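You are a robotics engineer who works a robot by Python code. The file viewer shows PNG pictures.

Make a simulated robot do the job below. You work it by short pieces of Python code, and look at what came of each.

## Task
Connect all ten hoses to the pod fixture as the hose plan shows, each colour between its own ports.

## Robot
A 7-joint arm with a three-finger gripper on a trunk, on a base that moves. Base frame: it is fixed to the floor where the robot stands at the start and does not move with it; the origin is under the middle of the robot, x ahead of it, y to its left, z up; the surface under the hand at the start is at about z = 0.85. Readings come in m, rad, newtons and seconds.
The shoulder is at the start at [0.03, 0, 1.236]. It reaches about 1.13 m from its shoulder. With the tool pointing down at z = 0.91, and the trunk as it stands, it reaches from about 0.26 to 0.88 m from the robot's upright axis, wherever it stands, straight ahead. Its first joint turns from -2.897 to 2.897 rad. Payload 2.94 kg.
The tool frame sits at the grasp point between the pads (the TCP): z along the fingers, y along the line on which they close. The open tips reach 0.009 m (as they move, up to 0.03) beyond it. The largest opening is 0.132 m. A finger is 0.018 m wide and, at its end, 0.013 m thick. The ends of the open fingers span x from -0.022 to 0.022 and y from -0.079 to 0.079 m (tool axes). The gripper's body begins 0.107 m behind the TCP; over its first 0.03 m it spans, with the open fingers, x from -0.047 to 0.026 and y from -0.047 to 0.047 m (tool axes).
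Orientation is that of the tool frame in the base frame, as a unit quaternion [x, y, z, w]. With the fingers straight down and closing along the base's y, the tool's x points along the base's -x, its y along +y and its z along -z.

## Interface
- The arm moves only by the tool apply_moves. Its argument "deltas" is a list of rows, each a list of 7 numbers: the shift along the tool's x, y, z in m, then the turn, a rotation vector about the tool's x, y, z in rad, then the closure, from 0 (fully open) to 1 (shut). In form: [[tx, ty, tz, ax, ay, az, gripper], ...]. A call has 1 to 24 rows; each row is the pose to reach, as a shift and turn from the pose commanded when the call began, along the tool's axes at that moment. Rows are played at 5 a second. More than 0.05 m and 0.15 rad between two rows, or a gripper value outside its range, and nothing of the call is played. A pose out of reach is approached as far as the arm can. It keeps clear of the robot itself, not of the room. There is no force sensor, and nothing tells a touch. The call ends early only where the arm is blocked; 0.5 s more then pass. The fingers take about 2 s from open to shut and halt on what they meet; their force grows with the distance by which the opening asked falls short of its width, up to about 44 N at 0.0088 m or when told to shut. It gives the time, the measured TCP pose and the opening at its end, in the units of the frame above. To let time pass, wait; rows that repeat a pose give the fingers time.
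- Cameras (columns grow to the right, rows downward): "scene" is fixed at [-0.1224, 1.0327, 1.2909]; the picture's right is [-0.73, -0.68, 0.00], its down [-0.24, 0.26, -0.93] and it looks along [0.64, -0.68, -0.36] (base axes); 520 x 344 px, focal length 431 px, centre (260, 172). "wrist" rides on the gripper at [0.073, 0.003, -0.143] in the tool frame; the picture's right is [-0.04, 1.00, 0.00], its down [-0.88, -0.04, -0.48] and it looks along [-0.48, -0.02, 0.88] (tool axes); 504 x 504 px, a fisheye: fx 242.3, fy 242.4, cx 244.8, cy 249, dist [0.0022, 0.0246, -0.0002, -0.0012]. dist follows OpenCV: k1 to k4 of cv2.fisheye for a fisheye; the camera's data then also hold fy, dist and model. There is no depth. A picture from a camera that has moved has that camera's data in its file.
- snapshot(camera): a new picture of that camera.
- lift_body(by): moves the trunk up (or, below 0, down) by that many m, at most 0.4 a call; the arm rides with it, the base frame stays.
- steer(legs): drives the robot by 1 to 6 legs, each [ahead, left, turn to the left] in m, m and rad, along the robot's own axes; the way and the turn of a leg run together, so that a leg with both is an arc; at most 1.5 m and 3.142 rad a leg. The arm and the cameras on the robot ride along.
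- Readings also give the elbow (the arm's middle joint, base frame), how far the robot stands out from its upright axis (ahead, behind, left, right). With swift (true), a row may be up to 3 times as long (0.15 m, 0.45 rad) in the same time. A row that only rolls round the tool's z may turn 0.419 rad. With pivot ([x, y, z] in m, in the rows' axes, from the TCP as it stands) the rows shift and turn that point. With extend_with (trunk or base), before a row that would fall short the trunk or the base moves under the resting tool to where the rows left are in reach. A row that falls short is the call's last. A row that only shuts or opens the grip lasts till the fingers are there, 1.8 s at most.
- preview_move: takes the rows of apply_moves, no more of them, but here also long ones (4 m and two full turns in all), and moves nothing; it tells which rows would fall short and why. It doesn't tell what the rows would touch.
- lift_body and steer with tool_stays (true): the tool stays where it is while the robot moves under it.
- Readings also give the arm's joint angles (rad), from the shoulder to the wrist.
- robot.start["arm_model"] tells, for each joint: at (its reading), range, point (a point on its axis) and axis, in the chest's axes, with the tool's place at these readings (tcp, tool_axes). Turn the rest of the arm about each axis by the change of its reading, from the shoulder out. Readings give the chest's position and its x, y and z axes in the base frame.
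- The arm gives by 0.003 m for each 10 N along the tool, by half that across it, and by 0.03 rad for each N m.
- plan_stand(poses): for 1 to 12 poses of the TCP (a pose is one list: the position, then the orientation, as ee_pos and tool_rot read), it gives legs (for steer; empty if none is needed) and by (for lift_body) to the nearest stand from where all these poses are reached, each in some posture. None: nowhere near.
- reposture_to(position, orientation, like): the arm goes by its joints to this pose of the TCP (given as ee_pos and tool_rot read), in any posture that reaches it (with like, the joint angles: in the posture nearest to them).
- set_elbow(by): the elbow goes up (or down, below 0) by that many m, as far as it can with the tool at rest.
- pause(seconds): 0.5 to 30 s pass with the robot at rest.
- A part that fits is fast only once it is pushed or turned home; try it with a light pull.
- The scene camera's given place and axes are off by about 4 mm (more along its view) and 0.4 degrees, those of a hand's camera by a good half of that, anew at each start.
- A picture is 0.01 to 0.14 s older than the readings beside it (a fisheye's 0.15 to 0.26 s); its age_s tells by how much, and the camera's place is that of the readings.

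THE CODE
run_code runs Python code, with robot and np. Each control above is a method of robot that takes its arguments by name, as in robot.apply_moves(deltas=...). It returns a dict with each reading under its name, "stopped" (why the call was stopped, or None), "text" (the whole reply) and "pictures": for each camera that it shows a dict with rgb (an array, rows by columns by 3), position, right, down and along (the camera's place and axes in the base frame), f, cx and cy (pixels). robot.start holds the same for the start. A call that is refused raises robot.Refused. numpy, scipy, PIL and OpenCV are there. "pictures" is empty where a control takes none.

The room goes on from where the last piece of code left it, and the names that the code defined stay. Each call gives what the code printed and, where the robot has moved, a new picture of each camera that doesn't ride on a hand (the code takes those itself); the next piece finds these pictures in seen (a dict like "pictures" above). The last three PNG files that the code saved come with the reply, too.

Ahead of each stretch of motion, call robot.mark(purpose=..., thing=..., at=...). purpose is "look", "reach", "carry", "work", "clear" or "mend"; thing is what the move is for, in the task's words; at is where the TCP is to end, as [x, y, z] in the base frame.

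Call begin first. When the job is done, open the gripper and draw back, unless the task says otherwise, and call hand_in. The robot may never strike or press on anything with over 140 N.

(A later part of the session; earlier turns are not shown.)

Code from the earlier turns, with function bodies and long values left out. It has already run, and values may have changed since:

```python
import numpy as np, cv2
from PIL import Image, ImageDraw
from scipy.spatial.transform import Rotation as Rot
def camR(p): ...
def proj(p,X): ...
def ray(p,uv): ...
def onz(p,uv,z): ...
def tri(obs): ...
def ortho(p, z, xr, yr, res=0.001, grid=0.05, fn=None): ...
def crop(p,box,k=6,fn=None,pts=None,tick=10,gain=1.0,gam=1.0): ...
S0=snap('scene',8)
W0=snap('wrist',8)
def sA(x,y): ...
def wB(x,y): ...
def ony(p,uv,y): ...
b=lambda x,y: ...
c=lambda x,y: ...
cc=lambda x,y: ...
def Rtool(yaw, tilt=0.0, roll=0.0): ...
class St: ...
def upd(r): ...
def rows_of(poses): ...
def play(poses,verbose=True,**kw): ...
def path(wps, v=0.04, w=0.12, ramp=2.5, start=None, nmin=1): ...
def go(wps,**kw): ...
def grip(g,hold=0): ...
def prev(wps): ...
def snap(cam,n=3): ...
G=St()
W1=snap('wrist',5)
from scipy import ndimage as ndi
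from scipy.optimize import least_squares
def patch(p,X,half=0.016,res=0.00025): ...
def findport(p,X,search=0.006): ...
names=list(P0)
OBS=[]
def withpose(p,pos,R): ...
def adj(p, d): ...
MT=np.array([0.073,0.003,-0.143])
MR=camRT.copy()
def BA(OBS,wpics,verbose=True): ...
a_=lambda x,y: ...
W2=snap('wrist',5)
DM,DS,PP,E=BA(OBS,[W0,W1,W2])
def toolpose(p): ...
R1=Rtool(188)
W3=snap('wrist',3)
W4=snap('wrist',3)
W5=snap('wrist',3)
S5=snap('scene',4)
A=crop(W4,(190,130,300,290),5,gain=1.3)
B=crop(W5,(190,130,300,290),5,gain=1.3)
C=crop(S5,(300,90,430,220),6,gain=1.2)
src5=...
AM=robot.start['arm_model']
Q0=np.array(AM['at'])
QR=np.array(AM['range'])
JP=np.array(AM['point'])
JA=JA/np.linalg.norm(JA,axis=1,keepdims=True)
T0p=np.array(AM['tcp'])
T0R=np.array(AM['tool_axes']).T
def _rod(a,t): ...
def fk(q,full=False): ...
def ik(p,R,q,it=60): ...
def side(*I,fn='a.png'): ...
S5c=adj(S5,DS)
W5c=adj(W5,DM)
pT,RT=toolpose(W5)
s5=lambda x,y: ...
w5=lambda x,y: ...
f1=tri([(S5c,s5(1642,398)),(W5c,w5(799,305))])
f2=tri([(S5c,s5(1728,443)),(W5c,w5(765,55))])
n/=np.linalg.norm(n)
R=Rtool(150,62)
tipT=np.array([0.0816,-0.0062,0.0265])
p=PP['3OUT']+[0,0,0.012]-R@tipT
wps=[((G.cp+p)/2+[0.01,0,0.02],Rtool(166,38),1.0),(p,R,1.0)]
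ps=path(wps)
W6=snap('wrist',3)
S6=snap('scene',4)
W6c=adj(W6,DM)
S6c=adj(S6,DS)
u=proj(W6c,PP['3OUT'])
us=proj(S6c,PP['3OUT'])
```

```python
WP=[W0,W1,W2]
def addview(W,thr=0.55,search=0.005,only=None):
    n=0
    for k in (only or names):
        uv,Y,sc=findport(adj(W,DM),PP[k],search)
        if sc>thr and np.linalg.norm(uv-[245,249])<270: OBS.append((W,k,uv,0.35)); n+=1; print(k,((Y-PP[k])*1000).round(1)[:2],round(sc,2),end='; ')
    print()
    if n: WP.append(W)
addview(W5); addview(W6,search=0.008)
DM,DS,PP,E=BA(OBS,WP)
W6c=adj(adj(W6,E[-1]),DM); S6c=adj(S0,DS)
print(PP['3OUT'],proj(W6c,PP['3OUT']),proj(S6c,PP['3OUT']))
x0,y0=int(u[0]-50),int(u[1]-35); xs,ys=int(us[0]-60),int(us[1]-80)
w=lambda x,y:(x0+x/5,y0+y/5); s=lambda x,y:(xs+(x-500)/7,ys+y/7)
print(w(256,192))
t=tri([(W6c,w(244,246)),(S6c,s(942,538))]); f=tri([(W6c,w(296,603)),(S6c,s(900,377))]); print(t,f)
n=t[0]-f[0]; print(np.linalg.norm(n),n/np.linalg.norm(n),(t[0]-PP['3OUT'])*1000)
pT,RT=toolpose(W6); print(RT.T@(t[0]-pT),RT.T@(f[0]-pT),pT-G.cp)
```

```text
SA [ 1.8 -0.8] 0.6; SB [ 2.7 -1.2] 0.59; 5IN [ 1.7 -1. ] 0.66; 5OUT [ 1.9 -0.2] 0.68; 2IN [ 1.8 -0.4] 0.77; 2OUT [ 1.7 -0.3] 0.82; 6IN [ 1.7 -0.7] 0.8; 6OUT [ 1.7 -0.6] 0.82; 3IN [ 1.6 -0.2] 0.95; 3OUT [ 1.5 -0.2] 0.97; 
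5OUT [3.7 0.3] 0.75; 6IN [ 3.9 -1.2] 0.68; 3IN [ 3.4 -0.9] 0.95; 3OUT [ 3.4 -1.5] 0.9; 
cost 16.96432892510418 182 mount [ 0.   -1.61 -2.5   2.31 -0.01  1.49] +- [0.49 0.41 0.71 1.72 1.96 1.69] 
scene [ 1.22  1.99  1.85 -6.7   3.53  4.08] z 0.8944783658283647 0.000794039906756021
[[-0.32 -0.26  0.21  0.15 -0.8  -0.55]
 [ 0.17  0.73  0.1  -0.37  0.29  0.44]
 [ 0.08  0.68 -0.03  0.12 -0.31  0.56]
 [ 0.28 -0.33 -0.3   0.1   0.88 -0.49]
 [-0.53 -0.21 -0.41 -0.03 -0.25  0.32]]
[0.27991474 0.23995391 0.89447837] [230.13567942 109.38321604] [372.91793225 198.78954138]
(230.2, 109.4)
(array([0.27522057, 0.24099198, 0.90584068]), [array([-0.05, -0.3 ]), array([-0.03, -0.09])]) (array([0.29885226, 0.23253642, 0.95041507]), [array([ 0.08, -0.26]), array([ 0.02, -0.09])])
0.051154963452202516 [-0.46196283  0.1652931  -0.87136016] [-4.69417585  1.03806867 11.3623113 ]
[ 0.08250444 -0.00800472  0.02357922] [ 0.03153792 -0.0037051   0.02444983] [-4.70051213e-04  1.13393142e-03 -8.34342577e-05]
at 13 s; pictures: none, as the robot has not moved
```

```python
tipT=RT.T@(t[0]-pT); ferT=RT.T@(f[0]-pT)
port=PP['3OUT'].copy(); off=pT-G.cp
h=np.array([np.cos(np.radians(160)),np.sin(np.radians(160)),0])
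p1=port+0.001*h+[0,0,0.005]-G.cR@tipT-off
p2=p1+[0,0,-0.0065]
R2=Rtool(145,68)
p3=port+0.012*h+[0,0,-0.002]-R2@tipT-off
robot.mark(purpose='work',thing='red hose into pod 3 OUT',at=list(p3))
ps=path([(p1,None,1),(p2,None,1),(p3,R2,1)],v=0.005,w=0.05,ramp=1.5); print(len(ps),robot.preview_move(deltas=rows_of(ps))['text'])
play(ps)
def look(X,fn='a.png',wb=(50,35,50,125),sb=(45,65,45,25),kw=5,ks=8):
    global W,S,Wc,Sc,w,s
    W=snap('wrist',3); S=snap('scene',4); Wc=adj(W,DM); Sc=adj(S,DS)
    u=proj(Wc,X); us=proj(Sc,X)
    b1=[int(v) for v in (u[0]-wb[0],u[1]-wb[1],u[0]+wb[2],u[1]+wb[3])]; b2=[int(v) for v in (us[0]-sb[0],us[1]-sb[1],us[0]+sb[2],us[1]+sb[3])]
    A=crop(W,b1,kw,gain=1.3,pts=[u]); B=crop(S,b2,ks,gain=1.2,pts=[us]); side(A,B,fn=fn)
    w=lambda x,y:(b1[0]+x/kw,b1[1]+y/kw); s=lambda x,y:(b2[0]+(x-A.width)/ks,b2[1]+y/ks)
look(port)
```

```text
9 every row is in reach
t=15.5 p=[0.2821 0.2465 0.9802] err(mm)=[1.  2.2 2.3] rot(deg)=[-0.02 -0.27 -0.07] w=0.0036 q=[-1.45 -0.08  1.48  1.4  -1.    1.36  2.84]
at 16 s; pictures: scene, a.png
```

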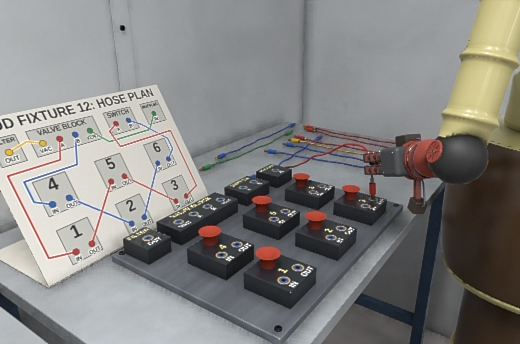

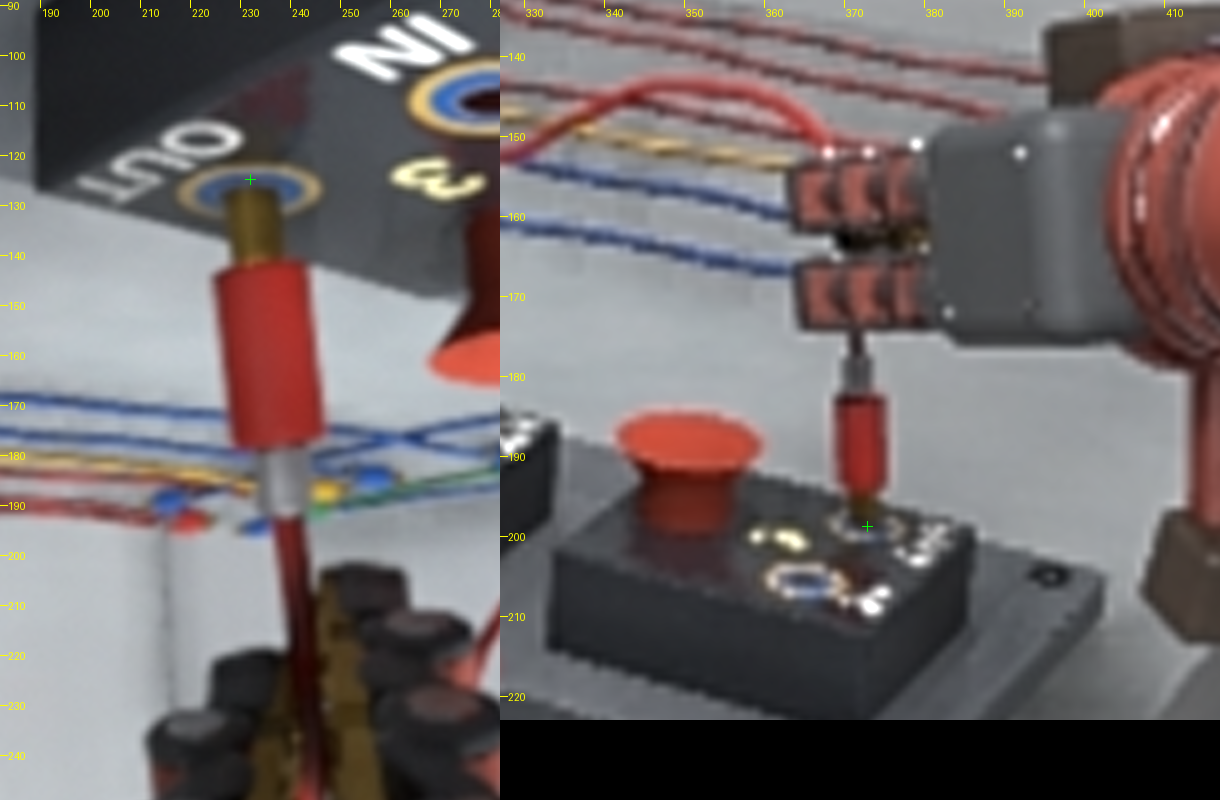

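```python
addview(W)
f=tri([(Wc,w(287,516)),(Sc,s(856,355))]); sh=tri([(Wc,w(260,268)),(Sc,s(863,488))]); print(f,sh)
n=sh[0]-f[0]; print(np.linalg.norm(n)); n/=np.linalg.norm(n); print(n,(sh[0]+0.014*n-port)*1000,(f[0]-port)*1000)
pT,RT=toolpose(W); print(RT.T@(f[0]-pT),RT.T@n,(pT-G.cp)*1000)
```

```text
5OUT [4.6 0.2] 0.63; 3IN [ 3.3 -2.1] 0.89; 
(array([0.28932583, 0.23720887, 0.94188317]), [array([ 0.45, -0.77]), array([ 0.16, -0.25])]) (array([0.2824301 , 0.239461  , 0.90614943]), [array([ 0.37, -1.52]), array([ 0.11, -0.51])])
0.036462625258585034
[-0.18911789  0.06176529 -0.98000993] [-0.13229364  0.37179909 -2.04907121] [ 9.41109158 -2.74503959 47.40480289]
[ 0.03113535 -0.0020306   0.0242676 ] [ 0.98050098 -0.05893619  0.1874683 ] [0.36696263 0.80905305 1.91935579]
at 16 s; pictures: none, as the robot has not moved
```

```python
go([(G.cp+[-0.009,0.003,-0.002],None,1),(G.cp+[-0.012,0.004,-0.007],None,1)],v=0.005,ramp=1.5)
look(port)
```

```text
t=16.0 p=[0.2816 0.2466 0.9798] err(mm)=[12.5 -1.7  8.9] rot(deg)=[-0.17 -0.42  0.3 ] w=0.0036 q=[-1.45 -0.08  1.48  1.4  -1.    1.36  2.84]
at 16 s; pictures: scene, a.png
```

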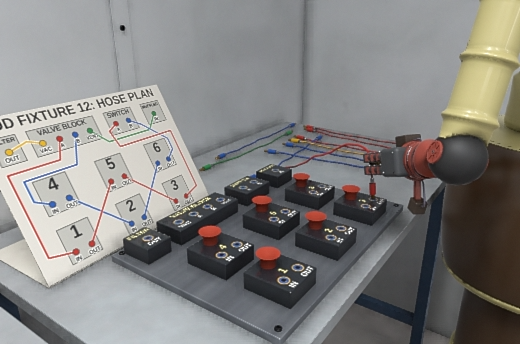

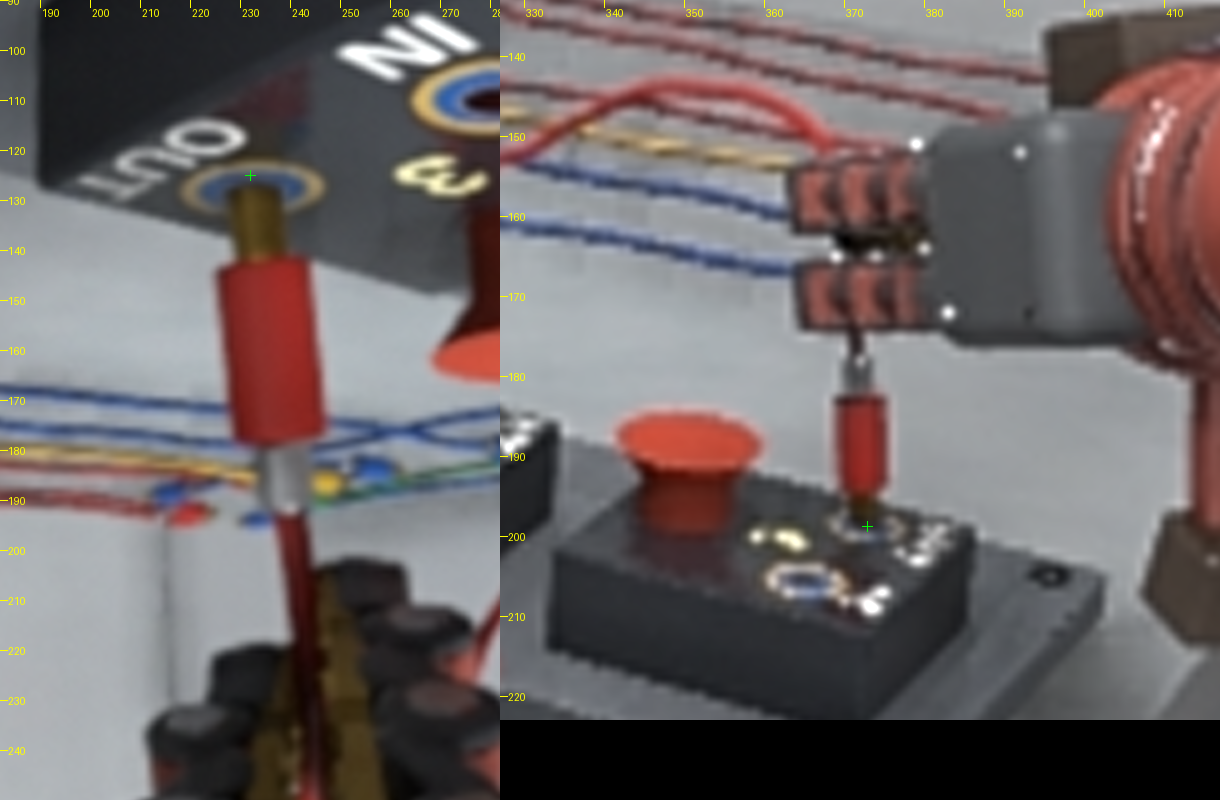

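```python
print(G.r['text']); print(G.r.keys())
```

```text
clock: 16.0
ee_pos: [0.2816, 0.2466, 0.9798]
tool_rot: [0.247, 0.789, -0.167, 0.537]
grip_width: 0.0036
joint angles: [-1.454, -0.075, 1.48, 1.398, -0.995, 1.365, 2.843]
elbow: [0.054, 0.2106, 1.4582]
out of reach, approached as far as the arm can: row 2 (row 2: the arm would meet the robot's body; short by 0.005 m and 0.0 rad)
joints allow a turn about the tool's z of: [0.175, -5.411]
trunk travel left (down, up): [-0.3, 0.24]
robot x, y, heading: [0.001, 0.0002, 0.001]
stands out: [0.317, 0.27, 0.454, 0.27]
chest position: [0.0023, 0.0038, 1.237]
chest axes: [[1.0, 0.0, -0.0011], [0.0, 1.0, -0.0034], [0.0011, 0.0034, 1.0]]
dict_keys(['stopped', 'text', 'clock', 'ee_pos', 'tool_rot', 'grip_width', 'joint angles', 'elbow', 'out of reach, approached as far as the arm can', "joints allow a turn about the tool's z of", 'trunk travel left (down, up)', 'robot x, y, heading', 'stands out', 'chest position', 'chest axes', 'pictures'])
at 16 s; pictures: none, as the robot has not moved
```

```python
src2b = r'''
BIAS=np.array([0.0006,0.0011,0.0015])
def play(poses,verbose=True,**kw):
    r=None; G.ok=True
    for i in range(0,len(poses),24):
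        ch=poses[i:i+24]
        r=robot.apply_moves(deltas=rows_of(ch),**kw); upd(r)
        G.cp,G.cR,G.cg=np.array(ch[-1][0],float),ch[-1][1].copy(),ch[-1][2]
        if r['stopped'] or any('out of reach' in k for k in r):
            print('SHORT',r['text']); G.cp,G.cR=G.p-BIAS,G.R.copy(); G.ok=False; break
    if verbose: print('t=%.1f p=%s err(mm)=%s rot(deg)=%s w=%.4f q=%s'%(r['clock'],G.p.round(4),((G.p-G.cp-BIAS)*1000).round(1),np.degrees(Rot.from_matrix(G.R@G.cR.T).as_rotvec()).round(2),G.w,G.q.round(2)))
    return r
def check(ps):
    out=True
    for i in range(0,len(ps),24):
        t=robot.preview_move(deltas=rows_of(ps[i:i+24]))['text']
        if 'every row is in reach' not in t: print('preview',i,t); out=False
    return out
'''
open('h2b.py','w').write(src2b); exec(src2b)
G.cp=np.array([0.2811,0.2443,0.9779])
fT=np.array([0.031,-0.002,0.0248]); off=toolpose(W)[0]-G.cp; print(off)
for yaw,tilt in [(145,62),(138,64),(135,68),(130,68)]:
    R=Rtool(yaw,tilt); p=port+[-0.001,0.0005,0.041]-R@fT-off
    print(yaw,tilt,p.round(4),check(path([(p,R,1)],v=0.005,w=0.06,ramp=1.5)))
```

```text
[0.00027926 0.00091599 0.00186335]
145 62 [0.2738 0.2454 0.9726] True
138 64 [0.2735 0.2468 0.9723] True
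135 68 [0.272  0.249  0.9716] True
130 68 [0.2729 0.2495 0.9716] True
at 16 s; pictures: scene
```

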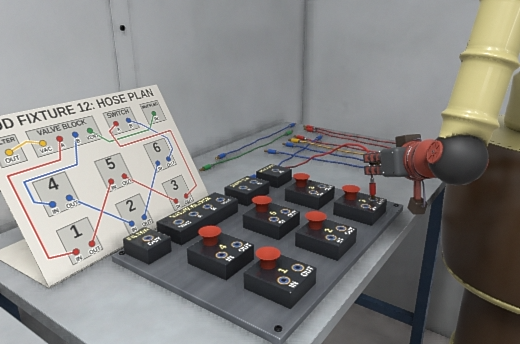

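```python
R=Rtool(143,62); p=port+[-0.001,0.0005,0.041]-R@fT-off
pm=(G.cp+p)/2+[-0.001,0,0.0015]
go([(pm,Rtool(144,65),1),(p,R,1)],v=0.004,w=0.05,ramp=1.5)
look(port)
```

```text
t=17.3 p=[0.2732 0.2492 0.975 ] err(mm)=[-1.4  2.5  0.9] rot(deg)=[-0.35 -0.37  0.01] w=0.0036 q=[-1.44 -0.12  1.46  1.42 -0.94  1.3   2.8 ]
at 17 s; pictures: scene, a.png
```

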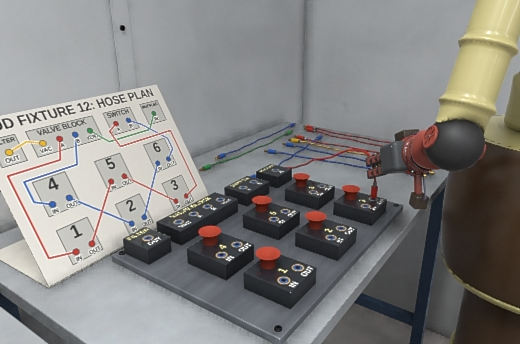

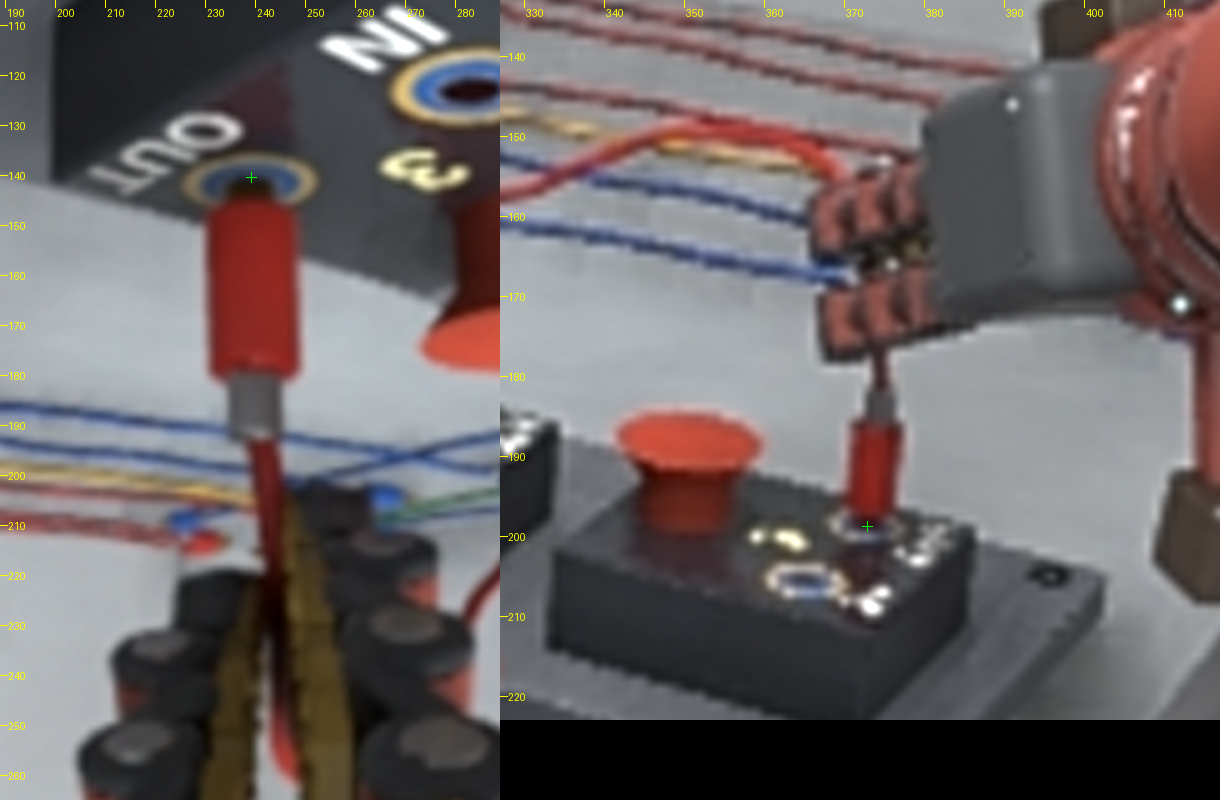

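```python
addview(W); DM,DS,PP,E=BA(OBS,WP); port=PP['3OUT'].copy(); print(port)
Wc=adj(adj(W,E[-1]),DM); Sc=adj(S,DS)
f=tri([(Wc,w(255,436)),(Sc,s(880,393))]); sh=tri([(Wc,w(252,212)),(Sc,s(873,513))]); print(f,sh)
n=sh[0]-f[0]; print(np.linalg.norm(n)); n/=np.linalg.norm(n); print(n,(sh[0]-port)*1000,(f[0]-port)*1000)
```

```text
5OUT [4.3 2. ] 0.66; 6IN [ 2.7 -0.5] 0.63; 3IN [ 1.8 -1.1] 0.91; 
cost 23.18175885994645 204 mount [-0.16 -1.71 -2.72  1.69  0.71  1.63] +- [0.47 0.4  0.67 1.6  1.8  1.47] 
scene [ 1.4   1.16  1.56 -6.86  3.58  3.74] z 0.8952340876952871 0.0005689204359863635
[[-0.31 -0.35  0.19  0.3  -0.84 -0.62]
 [ 0.21  0.76  0.03 -0.39  0.39  0.45]
 [ 0.21  0.82 -0.16  0.16 -0.26  0.6 ]
 [ 0.27 -0.17 -0.34  0.01  0.98 -0.38]
 [-0.72  0.46 -0.18 -0.22 -0.19  0.35]
 [-0.02 -0.28 -1.01  0.33  0.27  0.38]
 [ 0.03 -0.67  0.78 -0.28 -0.44 -0.47]]
[0.27978965 0.23974171 0.89523409]
(array([0.28038503, 0.23858591, 0.93458275]), [array([ 0.32, -0.77]), array([ 0.12, -0.26])]) (array([0.27751319, 0.2417085 , 0.90094795]), [array([ 0.03, -0.42]), array([ 0.  , -0.15])])
0.03390129262795321
[-0.08471184  0.09210822 -0.99213909] [-2.27645851  1.96678689  5.71386254] [ 0.5953825  -1.15580075 39.34866026]
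at 17 s; pictures: none, as the robot has not moved
```

```python
go([(G.cp+[0.0,-0.0005,-0.006],None,1)],v=0.003,ramp=1.5)
look(port)
```

```text
t=18.3 p=[0.2735 0.2456 0.9703] err(mm)=[-1.1 -0.6  2.2] rot(deg)=[-0.29 -0.49  0.09] w=0.0033 q=[-1.44 -0.11  1.47  1.42 -0.94  1.29  2.82]
at 18 s; pictures: scene, a.png
```

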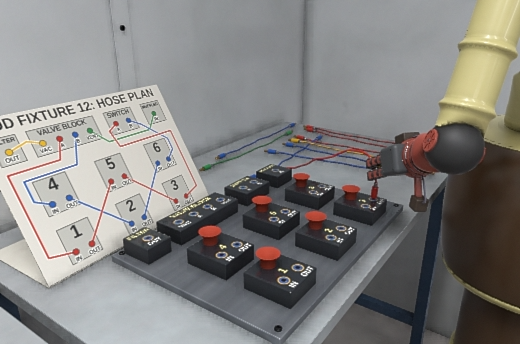

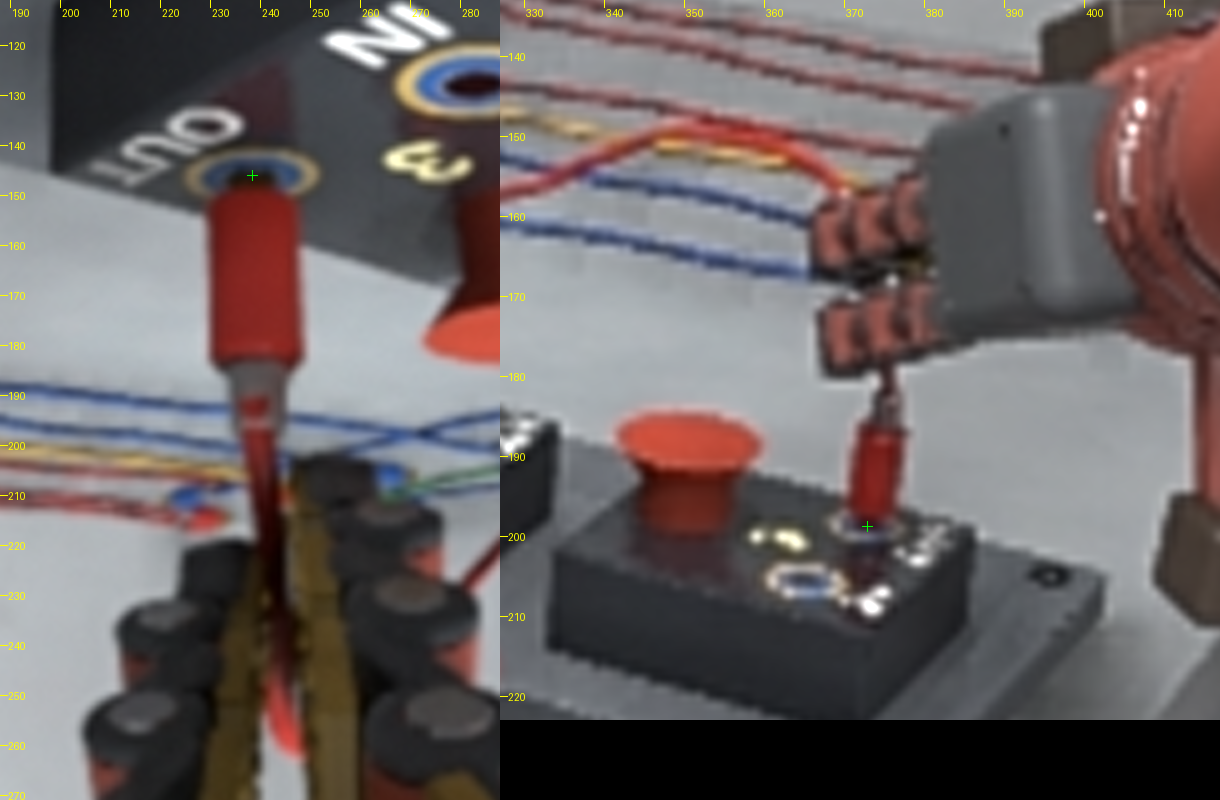

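```python
off=toolpose(W)[0]-G.cp; print(off)
OFF=np.array([0.0,0.0005,0.0012])
def bodypose(port,yaw,tilt,h,pin=(0.0065,0,0.023)):
    R=Rtool(yaw,tilt); return port+[0,0,h]-R@np.array(pin)-OFF,R
p,R=bodypose(port,150,42,0.023)
ps=[(G.cp+[0,0,0.002],G.cR,0.8)]
ps+=path([(p,R,0.8)],v=0.012,w=0.09,ramp=1.5,start=ps[0]); ps.insert(1,ps[0]); print(check(ps),len(ps))
robot.mark(purpose='reach',thing='red hose plug in pod 3 OUT',at=list(p))
play(ps)
look(port,wb=(50,45,50,90))
```

```text
[0.00075623 0.00055063 0.00303924]
True 8
t=20.2 p=[0.2688 0.2445 0.9411] err(mm)=[-2.4 -1.1  1.1] rot(deg)=[-0.11 -0.05  0.17] w=0.0266 q=[-1.32 -0.33  1.47  1.62 -0.96  0.91  2.66]
at 20 s; pictures: scene, a.png
```

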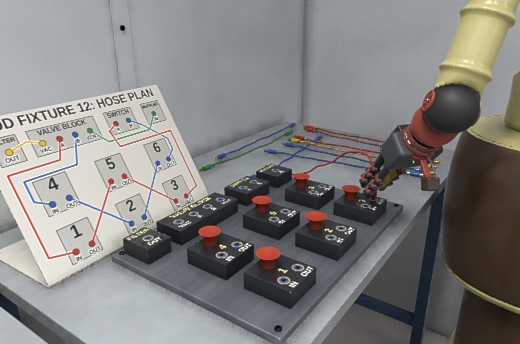

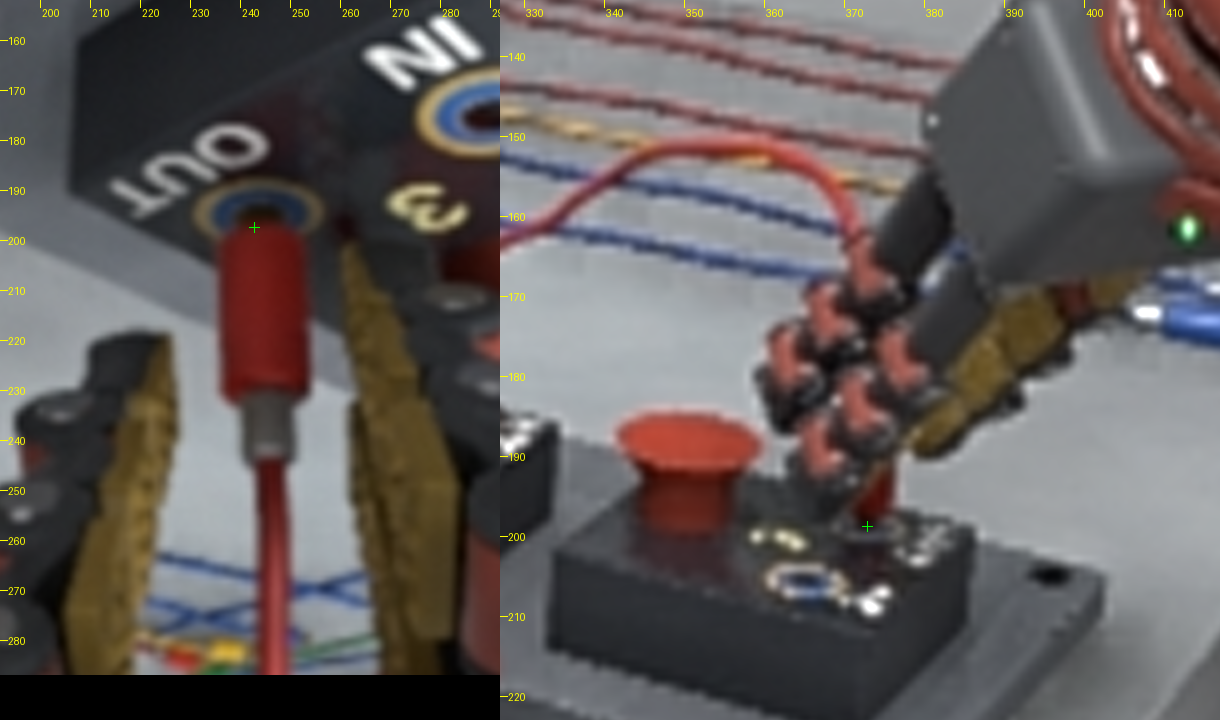

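```python
src6 = r'''
def locate(W,extra=(),thr=0.55,skip=(),verbose=True,search=0.006):
    # refine a wrist picture's pose on the free ports it shows
    Wc=adj(W,DM); ob=list(extra)
    for k in names:
        if k in skip or k in USED: continue
        u=proj(Wc,PP[k])
        if np.linalg.norm(u-[245,249])>265 or min(u)<8 or max(u)>496: continue
        uv,Y,sc=findport(Wc,PP[k],search)
        if sc>thr: ob.append((k,uv))
    def res(e):
        c=adj(adj(W,e),DM)
        return np.r_[e[:3]/0.001,e[3:]/0.0015,np.concatenate([(proj(c,PP[k])-uv)/0.3 for k,uv in ob]) if ob else []]
    s=least_squares(res,np.zeros(6),x_scale=1e-3,loss='soft_l1',f_scale=2.0); Wt=adj(W,s.x)
    if verbose: print('locate',[k for k,_ in ob],'shift',((Wt['position']-W['position'])*1000).round(1),'rms %.2f'%(np.sqrt(np.mean(s.fun[6:]**2))*0.3 if ob else 0))
    pT,RT=toolpose(Wt)
    return adj(Wt,DM),pT,RT
'''
open('h6.py','w').write(src6); exec(src6)
USED={'3OUT'}
Wc,pT,RT=locate(W,extra=[('3OUT',np.array(w(259,213)))])
print('true-cmd',(pT-G.cp)*1000,'read-cmd',(G.p-G.cp)*1000,'cam-cmd',(toolpose(W)[0]-G.cp)*1000)
for hh in (0,0.0035,0.023,0.0295): print(hh,(RT.T@(port+[0,0,hh]-pT)*1000).round(1),proj(Wc,port+[0,0,hh]).round(1))
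```

```text
locate ['3OUT', '2OUT', '3IN'] shift [ 0.5 -1.   1.2] rms 0.32
true-cmd [ 1.80657582 -0.5873888   2.02839426] read-cmd [-1.84479918 -0.02149236  2.62423238] cam-cmd [1.25342378 0.48440387 0.55989489]
0 [24.   0.3 39.3] [243.7 195.2]
0.0035 [21.6  0.3 36.7] [243.8 199. ]
0.023 [ 8.6  0.2 22.2] [244.4 221.5]
0.0295 [ 4.3  0.1 17.4] [244.6 229.5]
at 20 s; pictures: none, as the robot has not moved
```

```python
robot.mark(purpose='work',thing='red hose plug in pod 3 OUT',at=list(G.cp+[0,0,-0.009]))
p=G.cp+G.cR@[0.0025,0,0]
play([(p,G.cR,0.86),(p,G.cR,1.0),(p,G.cR,1.0),(p,G.cR,1.0)])
Wa=snap('wrist',3)
go([(G.cp+[0,0,-0.008],None,1)],v=0.003,ramp=1.5)
Wb=snap('wrist',3)
side(crop(Wa,(205,165,285,255),8,gain=1.6),crop(Wb,(205,165,285,255),8,gain=1.6))
```

```text
t=21.7 p=[0.2682 0.2468 0.9382] err(mm)=[-1.4  0.2 -0.1] rot(deg)=[ 0.14 -0.12  0.15] w=0.0140 q=[-1.33 -0.33  1.47  1.61 -0.96  0.9   2.67]
t=23.2 p=[0.2698 0.2473 0.9338] err(mm)=[0.2 0.7 3.5] rot(deg)=[-0.07 -0.33  0.21] w=0.0140 q=[-1.33 -0.32  1.48  1.6  -0.97  0.91  2.68]
at 23 s; pictures: scene, a.png
```

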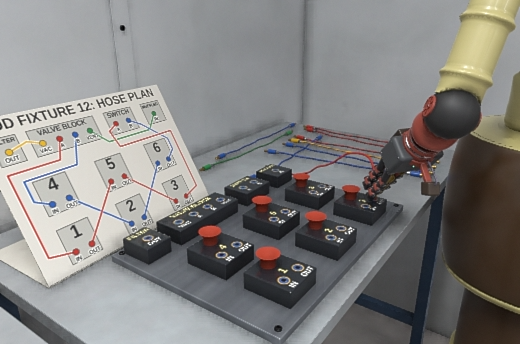

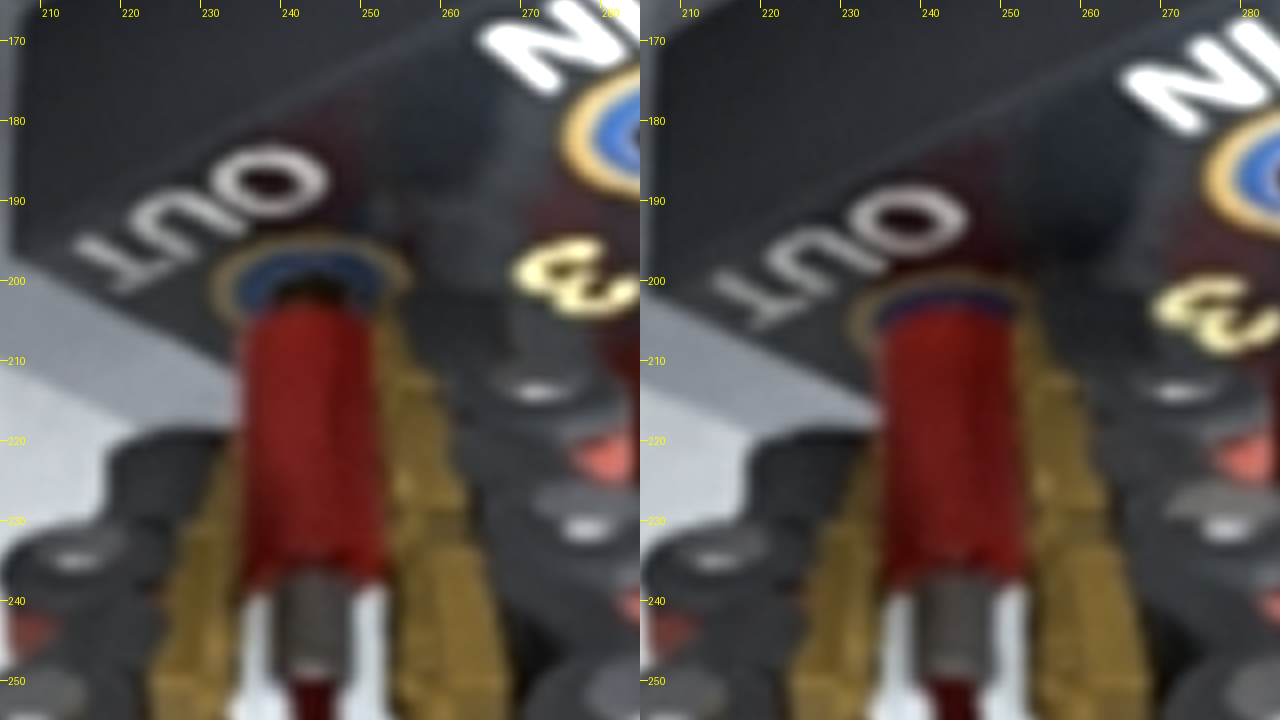

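```python
go([(G.cp+[0,0,0.0052],None,1)],v=0.004,ramp=1.0)
Wd=snap('wrist',3)
side(crop(Wb,(205,165,285,255),8,gain=1.6),crop(Wd,(205,165,285,255),8,gain=1.6))
for q in (Wa,Wb,Wd): print(findport(adj(q,DM),PP['3IN'])[0],toolpose(q)[0].round(4))
```

```text
t=23.8 p=[0.27   0.2472 0.9338] err(mm)=[ 0.4  0.6 -1.7] rot(deg)=[-0.07 -0.06  0.07] w=0.0137 q=[-1.33 -0.32  1.48  1.61 -0.96  0.9   2.68]
[289.82526903 181.38364765] [0.2701 0.2453 0.9382]
[290.16227472 186.42087027] [0.27   0.246  0.9332]
[290.30002864 186.77074599] [0.2686 0.2469 0.9335]
at 24 s; pictures: scene, a.png
```

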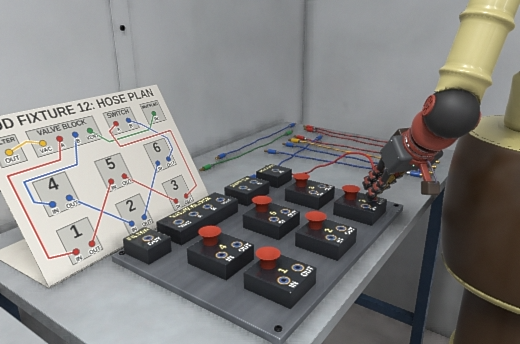

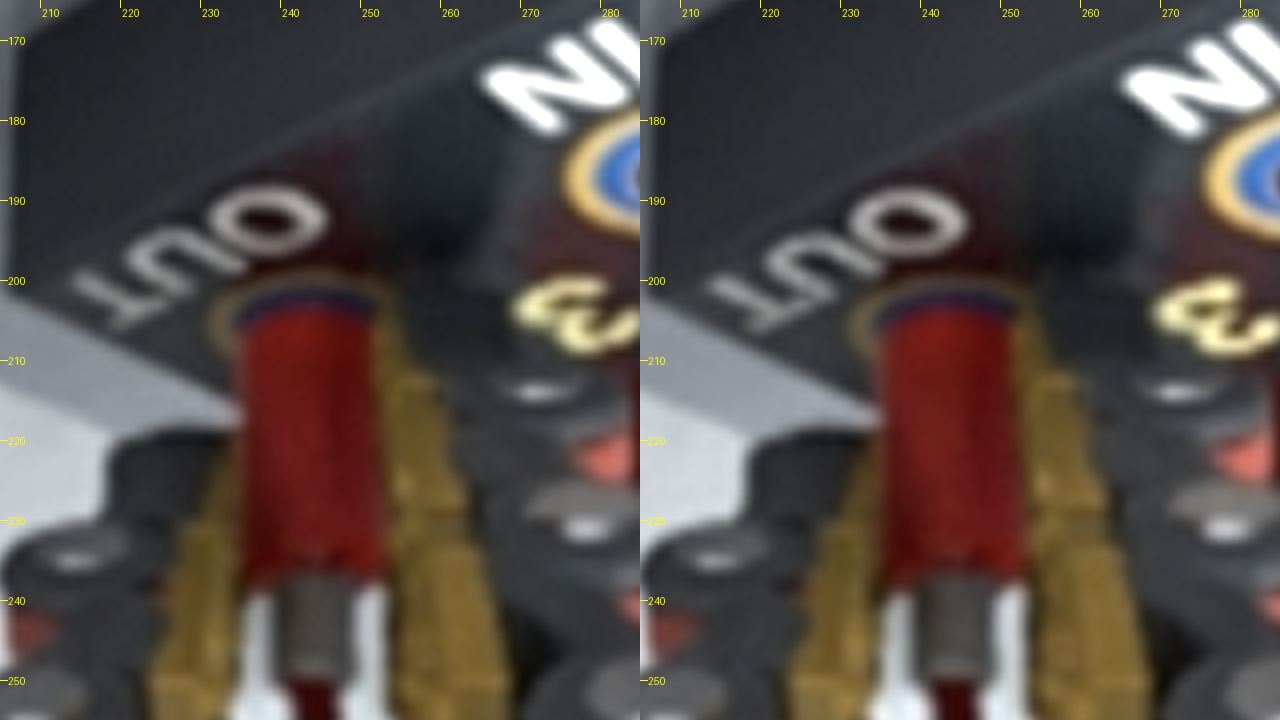

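```python
S=snap('scene',6); Sc=adj(S,DS); S0c=adj(S0,DS)
ZT=0.8485
side(crop(S,(190,110,400,215),6,gain=1.2))
ortho(S0c,ZT+0.006,(0.2,1.0),(-0.4,0.45),0.0009,fn='b.png')
for n_,uv in [('table near-left edge',(130,330)),('left edge',(0,265)),('left edge2',(85,343)),('plan front left',(49,287)),('plan back left',(0,259)),('plate NL',(279,345))]: print(n_,onz(S0c,uv,ZT).round(3))
```

```text
table near-left edge [0.358 0.793 0.848]
left edge [0.682 0.863 0.848]
left edge2 [0.382 0.85  0.848]
plan front left [0.549 0.83  0.848]
plan back left [0.703 0.856 0.848]
plate NL [0.18  0.669 0.848]
at 24 s; pictures: a.png, b.png
```

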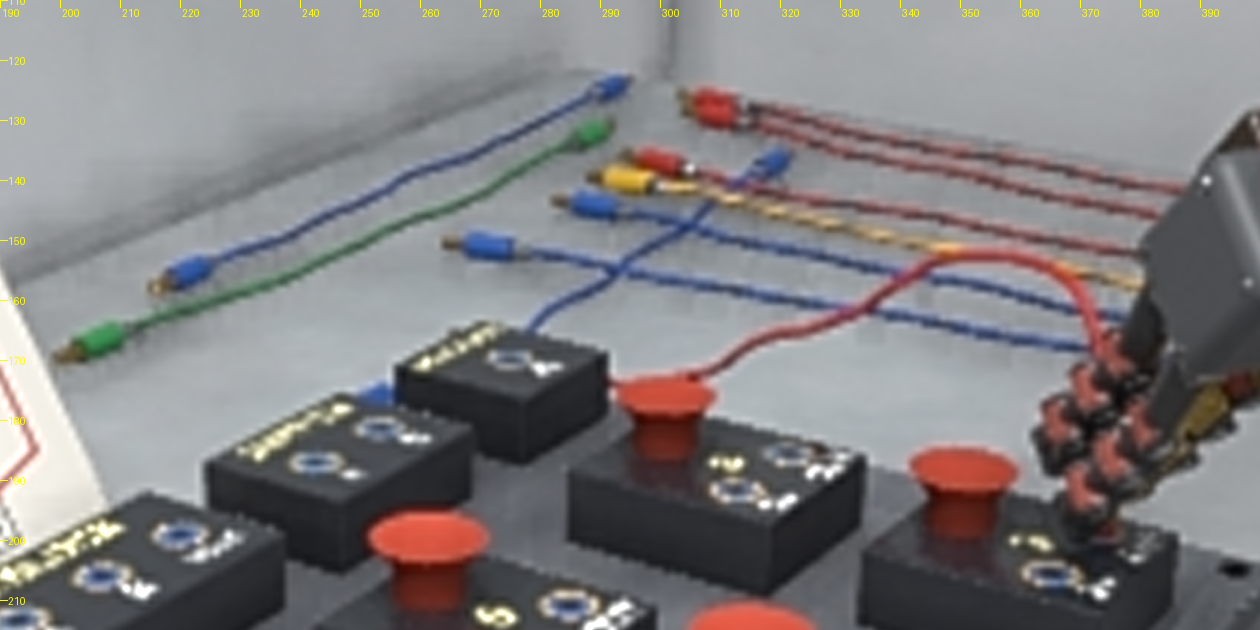

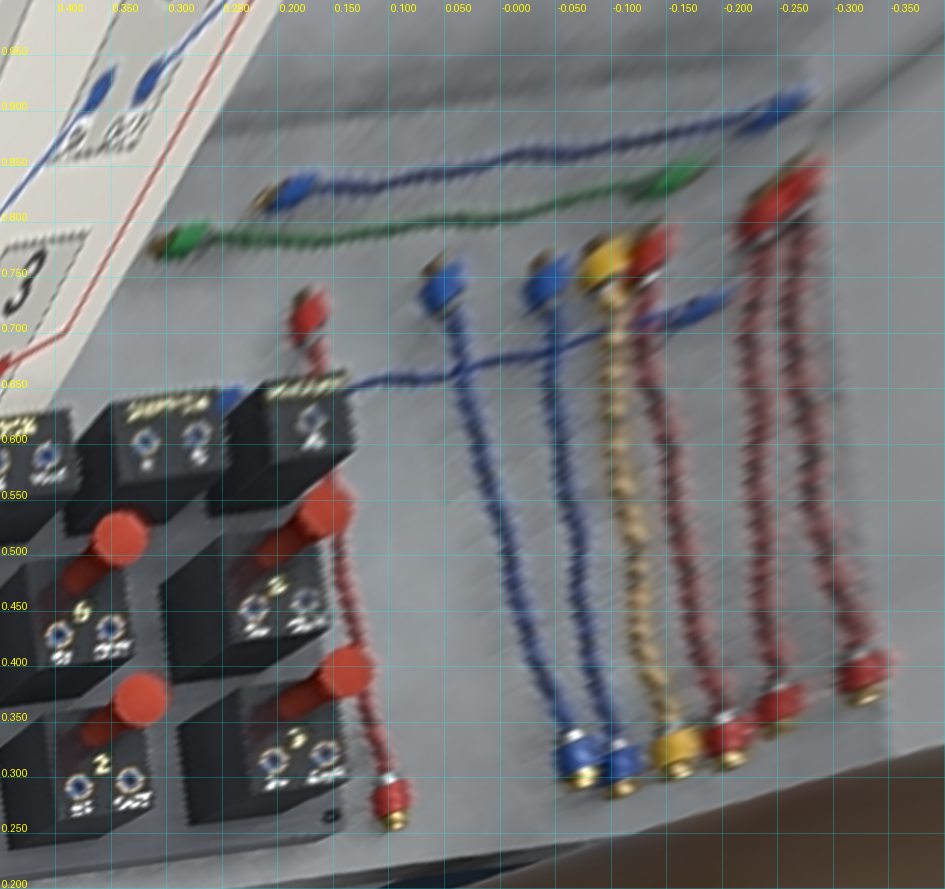

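```python
src7 = r'''
def colmap(a,col):
    a=np.asarray(a,np.float32); R,Gc,B=a[...,0],a[...,1],a[...,2]; t=R+Gc+B+30
    return {'red':(R-np.maximum(Gc,B))/t*2.5,'blue':(B-(R+Gc)/2-4)/t*3.5,'yellow':(np.minimum(R,Gc*1.25)-B)/t*2.7,'green':(Gc-np.maximum(R,B))/t*4.5}[col]
def flatplug(p,col,X,z=None,half=0.09,show=False):
    # a plug lying flat near X: body centre, heading of the nipple, and the hose's line behind it
    z=ZT if z is None else z; res=0.0005
    im,Q=patch(p,np.array([X[0],X[1],z+0.007]),half,res); m=colmap(im,col)
    best=None; n=36; a=np.arange(-n,n+1)*res; A,B=np.meshgrid(-a,-a,indexing='ij')
    d=np.hypot(Q[...,0]-X[0],Q[...,1]-X[1])
    for th in np.arange(0,180,6.):
        c,s_=np.cos(np.radians(th)),np.sin(np.radians(th)); l=A*c+B*s_; t=-A*s_+B*c
        K=((abs(l)<0.013)&(abs(t)<0.007)).astype(np.float32); K/=K.sum()
        r=cv2.filter2D(m,-1,K)-(d>0.025)*9
        i=np.unravel_index(r.argmax(),r.shape)
        if best is None or r[i]>best[0]: best=(r[i],th,Q[i].copy())
    _,th,C=best
    def samp(P): 
        uv=proj(p,P).astype(np.float32); return colmap(cv2.remap(np.ascontiguousarray(p['rgb'],dtype=np.float32),uv[...,0],uv[...,1],cv2.INTER_LINEAR),col)
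    from scipy.optimize import minimize
    L,T=np.meshgrid(np.linspace(-0.013,0.013,27),np.linspace(-0.007,0.007,15))
    def f(x):
        c,s_=np.cos(x[2]/20),np.sin(x[2]/20)
        return -samp(np.stack([x[0]/1e3+L*c-T*s_,x[1]/1e3+L*s_+T*c,0*L+z+0.007],-1)).mean()
    x0=np.array([C[0]*1e3,C[1]*1e3,np.radians(th)*20])
    x=minimize(f,x0,method='Nelder-Mead',options=dict(initial_simplex=x0+np.r_[np.zeros((1,3)),np.eye(3)*1.5],xatol=0.02,fatol=1e-6)).x
    C=np.array([x[0]/1e3,x[1]/1e3,z+0.007]); th=x[2]/20
    best=None
    for sg in (1,-1):
        nn=sg*np.array([np.cos(th),np.sin(th),0]); tt=np.array([-nn[1],nn[0],0])
        ls=np.arange(0.028,0.075,0.002); ts=np.arange(-0.018,0.0181,0.0005)
        P=C-nn*ls[:,None,None]+tt*ts[None,:,None]; P[...,2]=z+0.004
        v=ndi.gaussian_filter1d(samp(P),3,axis=1); j=v.argmax(1); sc=v.max(1).mean()
        if best is None or sc>best[0]: best=(sc,nn,tt,ls,ts[j])
    sc,nn,tt,ls,tj=best; k=np.polyfit(ls[ls>0.036],tj[ls>0.036],1)
    pin=C-nn*0.053+tt*np.polyval(k,0.053); pin[2]=z
    hd=nn-tt*k[0]
    return dict(C=C,n=nn,yaw=float(np.degrees(np.arctan2(nn[1],nn[0]))),pin=pin,hyaw=float(np.degrees(np.arctan2(hd[1],hd[0]))),sc=float(sc))
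'''
open('h7.py','w').write(src7); exec(src7)
W0c=adj(adj(W0,E[0]),DM); W1c=adj(adj(W1,E[1]),DM); W2c=adj(adj(W2,E[2]),DM)
NEAR={'b1':('blue',(0.315,-0.063)),'b2':('blue',(0.308,-0.10)),'y':('yellow',(0.32,-0.15)),'r1':('red',(0.33,-0.198)),'r2':('red',(0.362,-0.245)),'r3':('red',(0.39,-0.32))}
HOSE={}
for k,(c_,X) in NEAR.items():
    for p_ in (W1c,W0c):
        r=flatplug(p_,c_,X); print(k,r['C'].round(4),round(r['yaw'],1),r['pin'].round(4),round(r['hyaw'],1),round(r['sc'],2))
    HOSE[k]=r
print(flatplug(W2c,'red',(0.279,0.102)))
print(tri([(W0c,cc(800,254)),(W1c,(135/2.5,440/2.5))]), tri([(W0c,wB(126,158)),(W1c,a_(305,211)),(W2c,(170+418/6,130+154/6)),(S0c,sA(1305,208))]))
```

```text
b1 [ 0.3164 -0.0627  0.8555] -163.2 [ 0.3676 -0.0491  0.8485] -161.7 0.66
b1 [ 0.3175 -0.0648  0.8555] -164.0 [ 0.3682 -0.0494  0.8485] -166.3 0.42
b2 [ 0.3078 -0.0989  0.8555] -170.7 [ 0.3605 -0.0929  0.8485] -169.8 0.65
b2 [ 0.3085 -0.1013  0.8555] -172.8 [ 0.3609 -0.0935  0.8485] -175.3 0.45
y [ 0.3223 -0.1479  0.8555] -171.1 [ 0.375  -0.1416  0.8485] -166.9 0.65
y [ 0.3227 -0.1511  0.8555] -173.0 [ 0.3751 -0.1432  0.8485] -173.1 0.49
r1 [ 0.3322 -0.1941  0.8555] -170.4 [ 0.3849 -0.1874  0.8485] -164.9 0.6
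r1 [ 0.3329 -0.1978  0.8555] -171.1 [ 0.3851 -0.1888  0.8485] -170.1 0.43
r2 [ 0.3607 -0.24    0.8555] 177.1 [ 0.4138 -0.2406  0.8485] -173.0 0.56
r2 [ 0.3612 -0.2436  0.8555] -178.9 [ 0.4141 -0.2422  0.8485] -178.0 0.47
r3 [ 0.4272 -0.3082  0.8555] -168.7 [ 0.4796 -0.2999  0.8485] -165.1 0.46
r3 [ 0.39   -0.3181  0.8555] -173.3 [ 0.4425 -0.311   0.8485] -171.7 0.43
{'C': array([0.27947066, 0.10223195, 0.8555    ]), 'n': array([-0.9857358 , -0.16830011, -0.        ]), 'yaw': -170.31100143491022, 'pin': array([0.33169296, 0.11127896, 0.8485    ]), 'hyaw': -170.76332713913706, 'sc': 0.6284475922584534}
(array([ 0.32389152, -0.14976002,  0.85453161]), [array([0.06, 0.19]), array([-0.1 , -0.29])]) (array([0.27917924, 0.10217733, 0.85537442]), [array([0.18, 0.17]), array([0.07, 0.08]), array([-0.53, -0.11]), array([0.14, 0.11])])
at 24 s; pictures: none, as the robot has not moved
```

```python
hz=HOSE['y']; pin=hz['pin']+[0,0.0005,0.0288]; Rp=Rtool(188)
robot.mark(purpose='clear',thing='red hose',at=[0.275,0.24,1.06])
c0=G.cp.copy()
ps=[(c0+[0,0,-0.001],G.cR,0.8)]*3
ps2=path([(c0+[-0.008,0.005,0.035],Rtool(150,38),0.8),([0.275,0.225,1.07],Rtool(165,18),0.8),([0.335,0.03,1.06],Rtool(182,4),0.82),(pin+[0,0,0.06],Rp,0.83),(pin,Rp,0.83)],start=ps[-1],v=0.045)
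print(len(ps2),check(ps+ps2))
k=6
play(ps+ps2[:k]) if len(ps+ps2)>24 else None
if len(ps+ps2)>24:
    robot.mark(purpose='reach',thing='yellow hose',at=list(pin)); play(ps2[k:])
else:
    robot.mark(purpose='reach',thing='yellow hose',at=list(pin)); play(ps+ps2)
W=snap('wrist',3); S=snap('scene',4); Wc=adj(W,DM); pT,RT=toolpose(W)
r=flatplug(Wc,'yellow',hz['C']); print(r, RT.T@(r['pin']-pT), RT.T@(r['C']-pT))
side(crop(W,(170,110,320,290),4,gain=1.3),crop(S,(240,110,440,230),6,gain=1.2))
```

```text
19 True
t=30.0 p=[ 0.3765 -0.1428  0.8783] err(mm)=[ 0.8 -1.2 -0.5] rot(deg)=[ 0.01 -0.11  0.15] w=0.0233 q=[ 0.39  0.01  1.03  1.82  0.    0.27 -0.54]
{'C': array([ 0.32320186, -0.14974159,  0.8555    ]), 'n': array([-0.9861295 , -0.16597774, -0.        ]), 'yaw': -170.445961745687, 'pin': array([ 0.37560169, -0.14174665,  0.8485    ]), 'hyaw': -173.00748603266908, 'sc': 0.7573080658912659} [-0.00086822  0.00132207  0.03057962] [0.05215672 0.00079129 0.02374325]
at 30 s; pictures: scene, a.png
```

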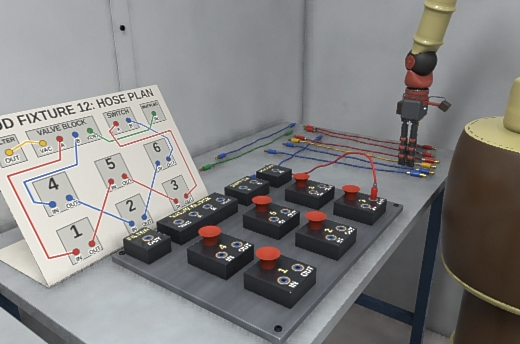

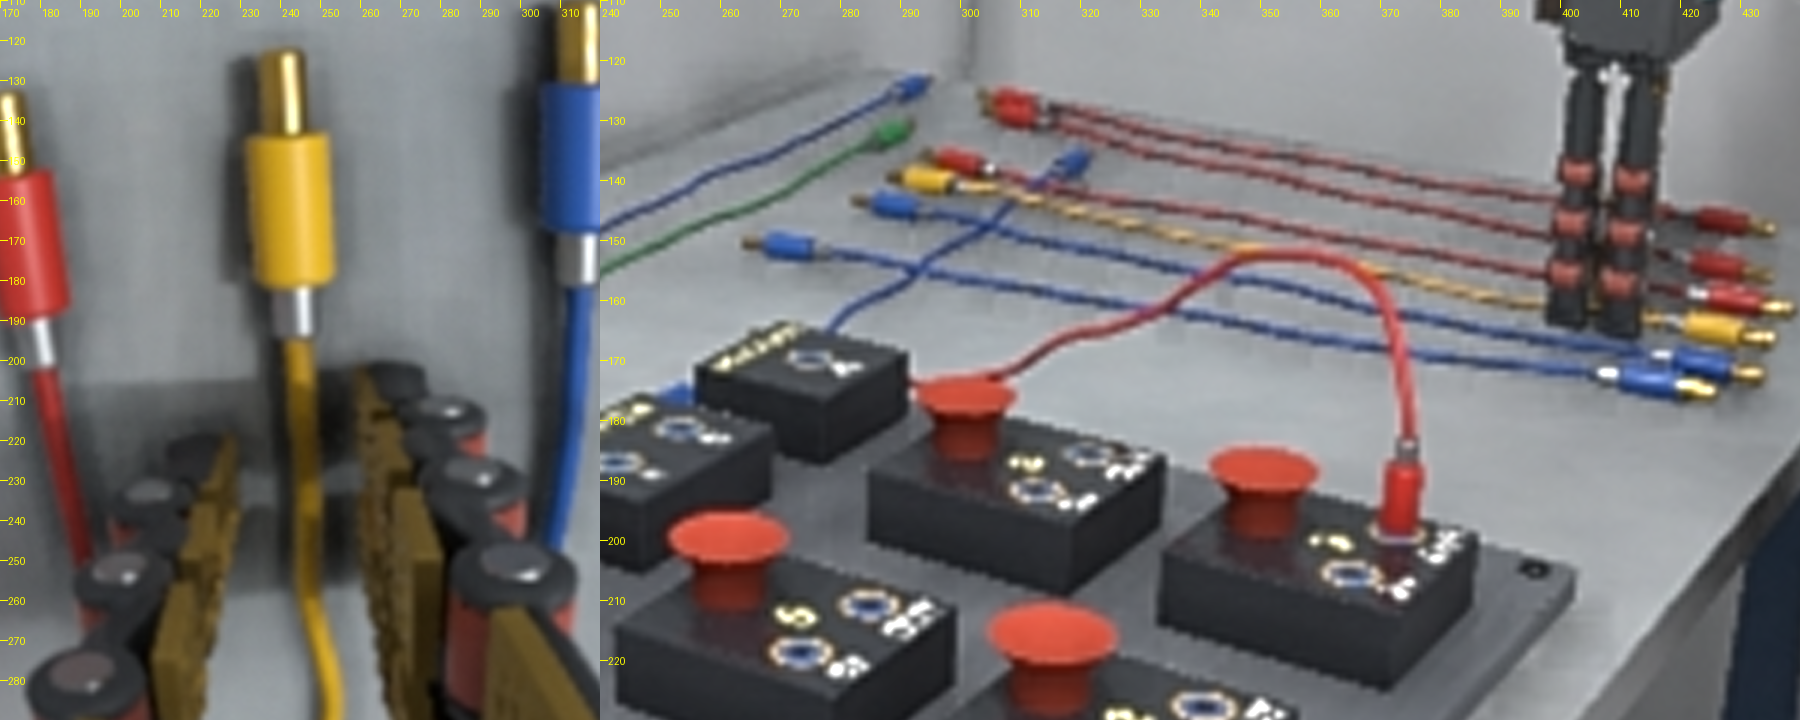

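```python
play([(G.cp,G.cR,1.0)])
robot.mark(purpose='carry',thing='yellow hose',at=[0.42,0.28,1.27])
ps=path([(G.cp+[0.005,0,0.05],Rtool(188,3),1),([0.46,-0.125,1.11],Rtool(200,25),1),([0.55,-0.08,1.28],Rtool(225,50),1)],v=0.045)
print(len(ps),check(ps)); play(ps)
S=snap('scene',3); W=snap('wrist',3)
side(crop(S,(200,0,440,200),4,gain=1.2,tick=20),crop(W,(150,90,350,350),3,gain=1.3,tick=20))
```

```text
t=31.4 p=[ 0.376  -0.1429  0.8778] err(mm)=[ 0.3 -1.3 -1. ] rot(deg)=[0.11 0.01 0.15] w=0.0037 q=[ 0.39  0.01  1.03  1.82  0.    0.27 -0.54]
14 True
t=34.6 p=[ 0.5488 -0.0792  1.2833] err(mm)=[-1.8 -0.3  1.8] rot(deg)=[ 0.02 -0.51  0.2 ] w=0.0037 q=[ 0.55 -0.42  0.91  1.58  1.01  1.09 -1.85]
at 36 s; pictures: scene, a.png
```

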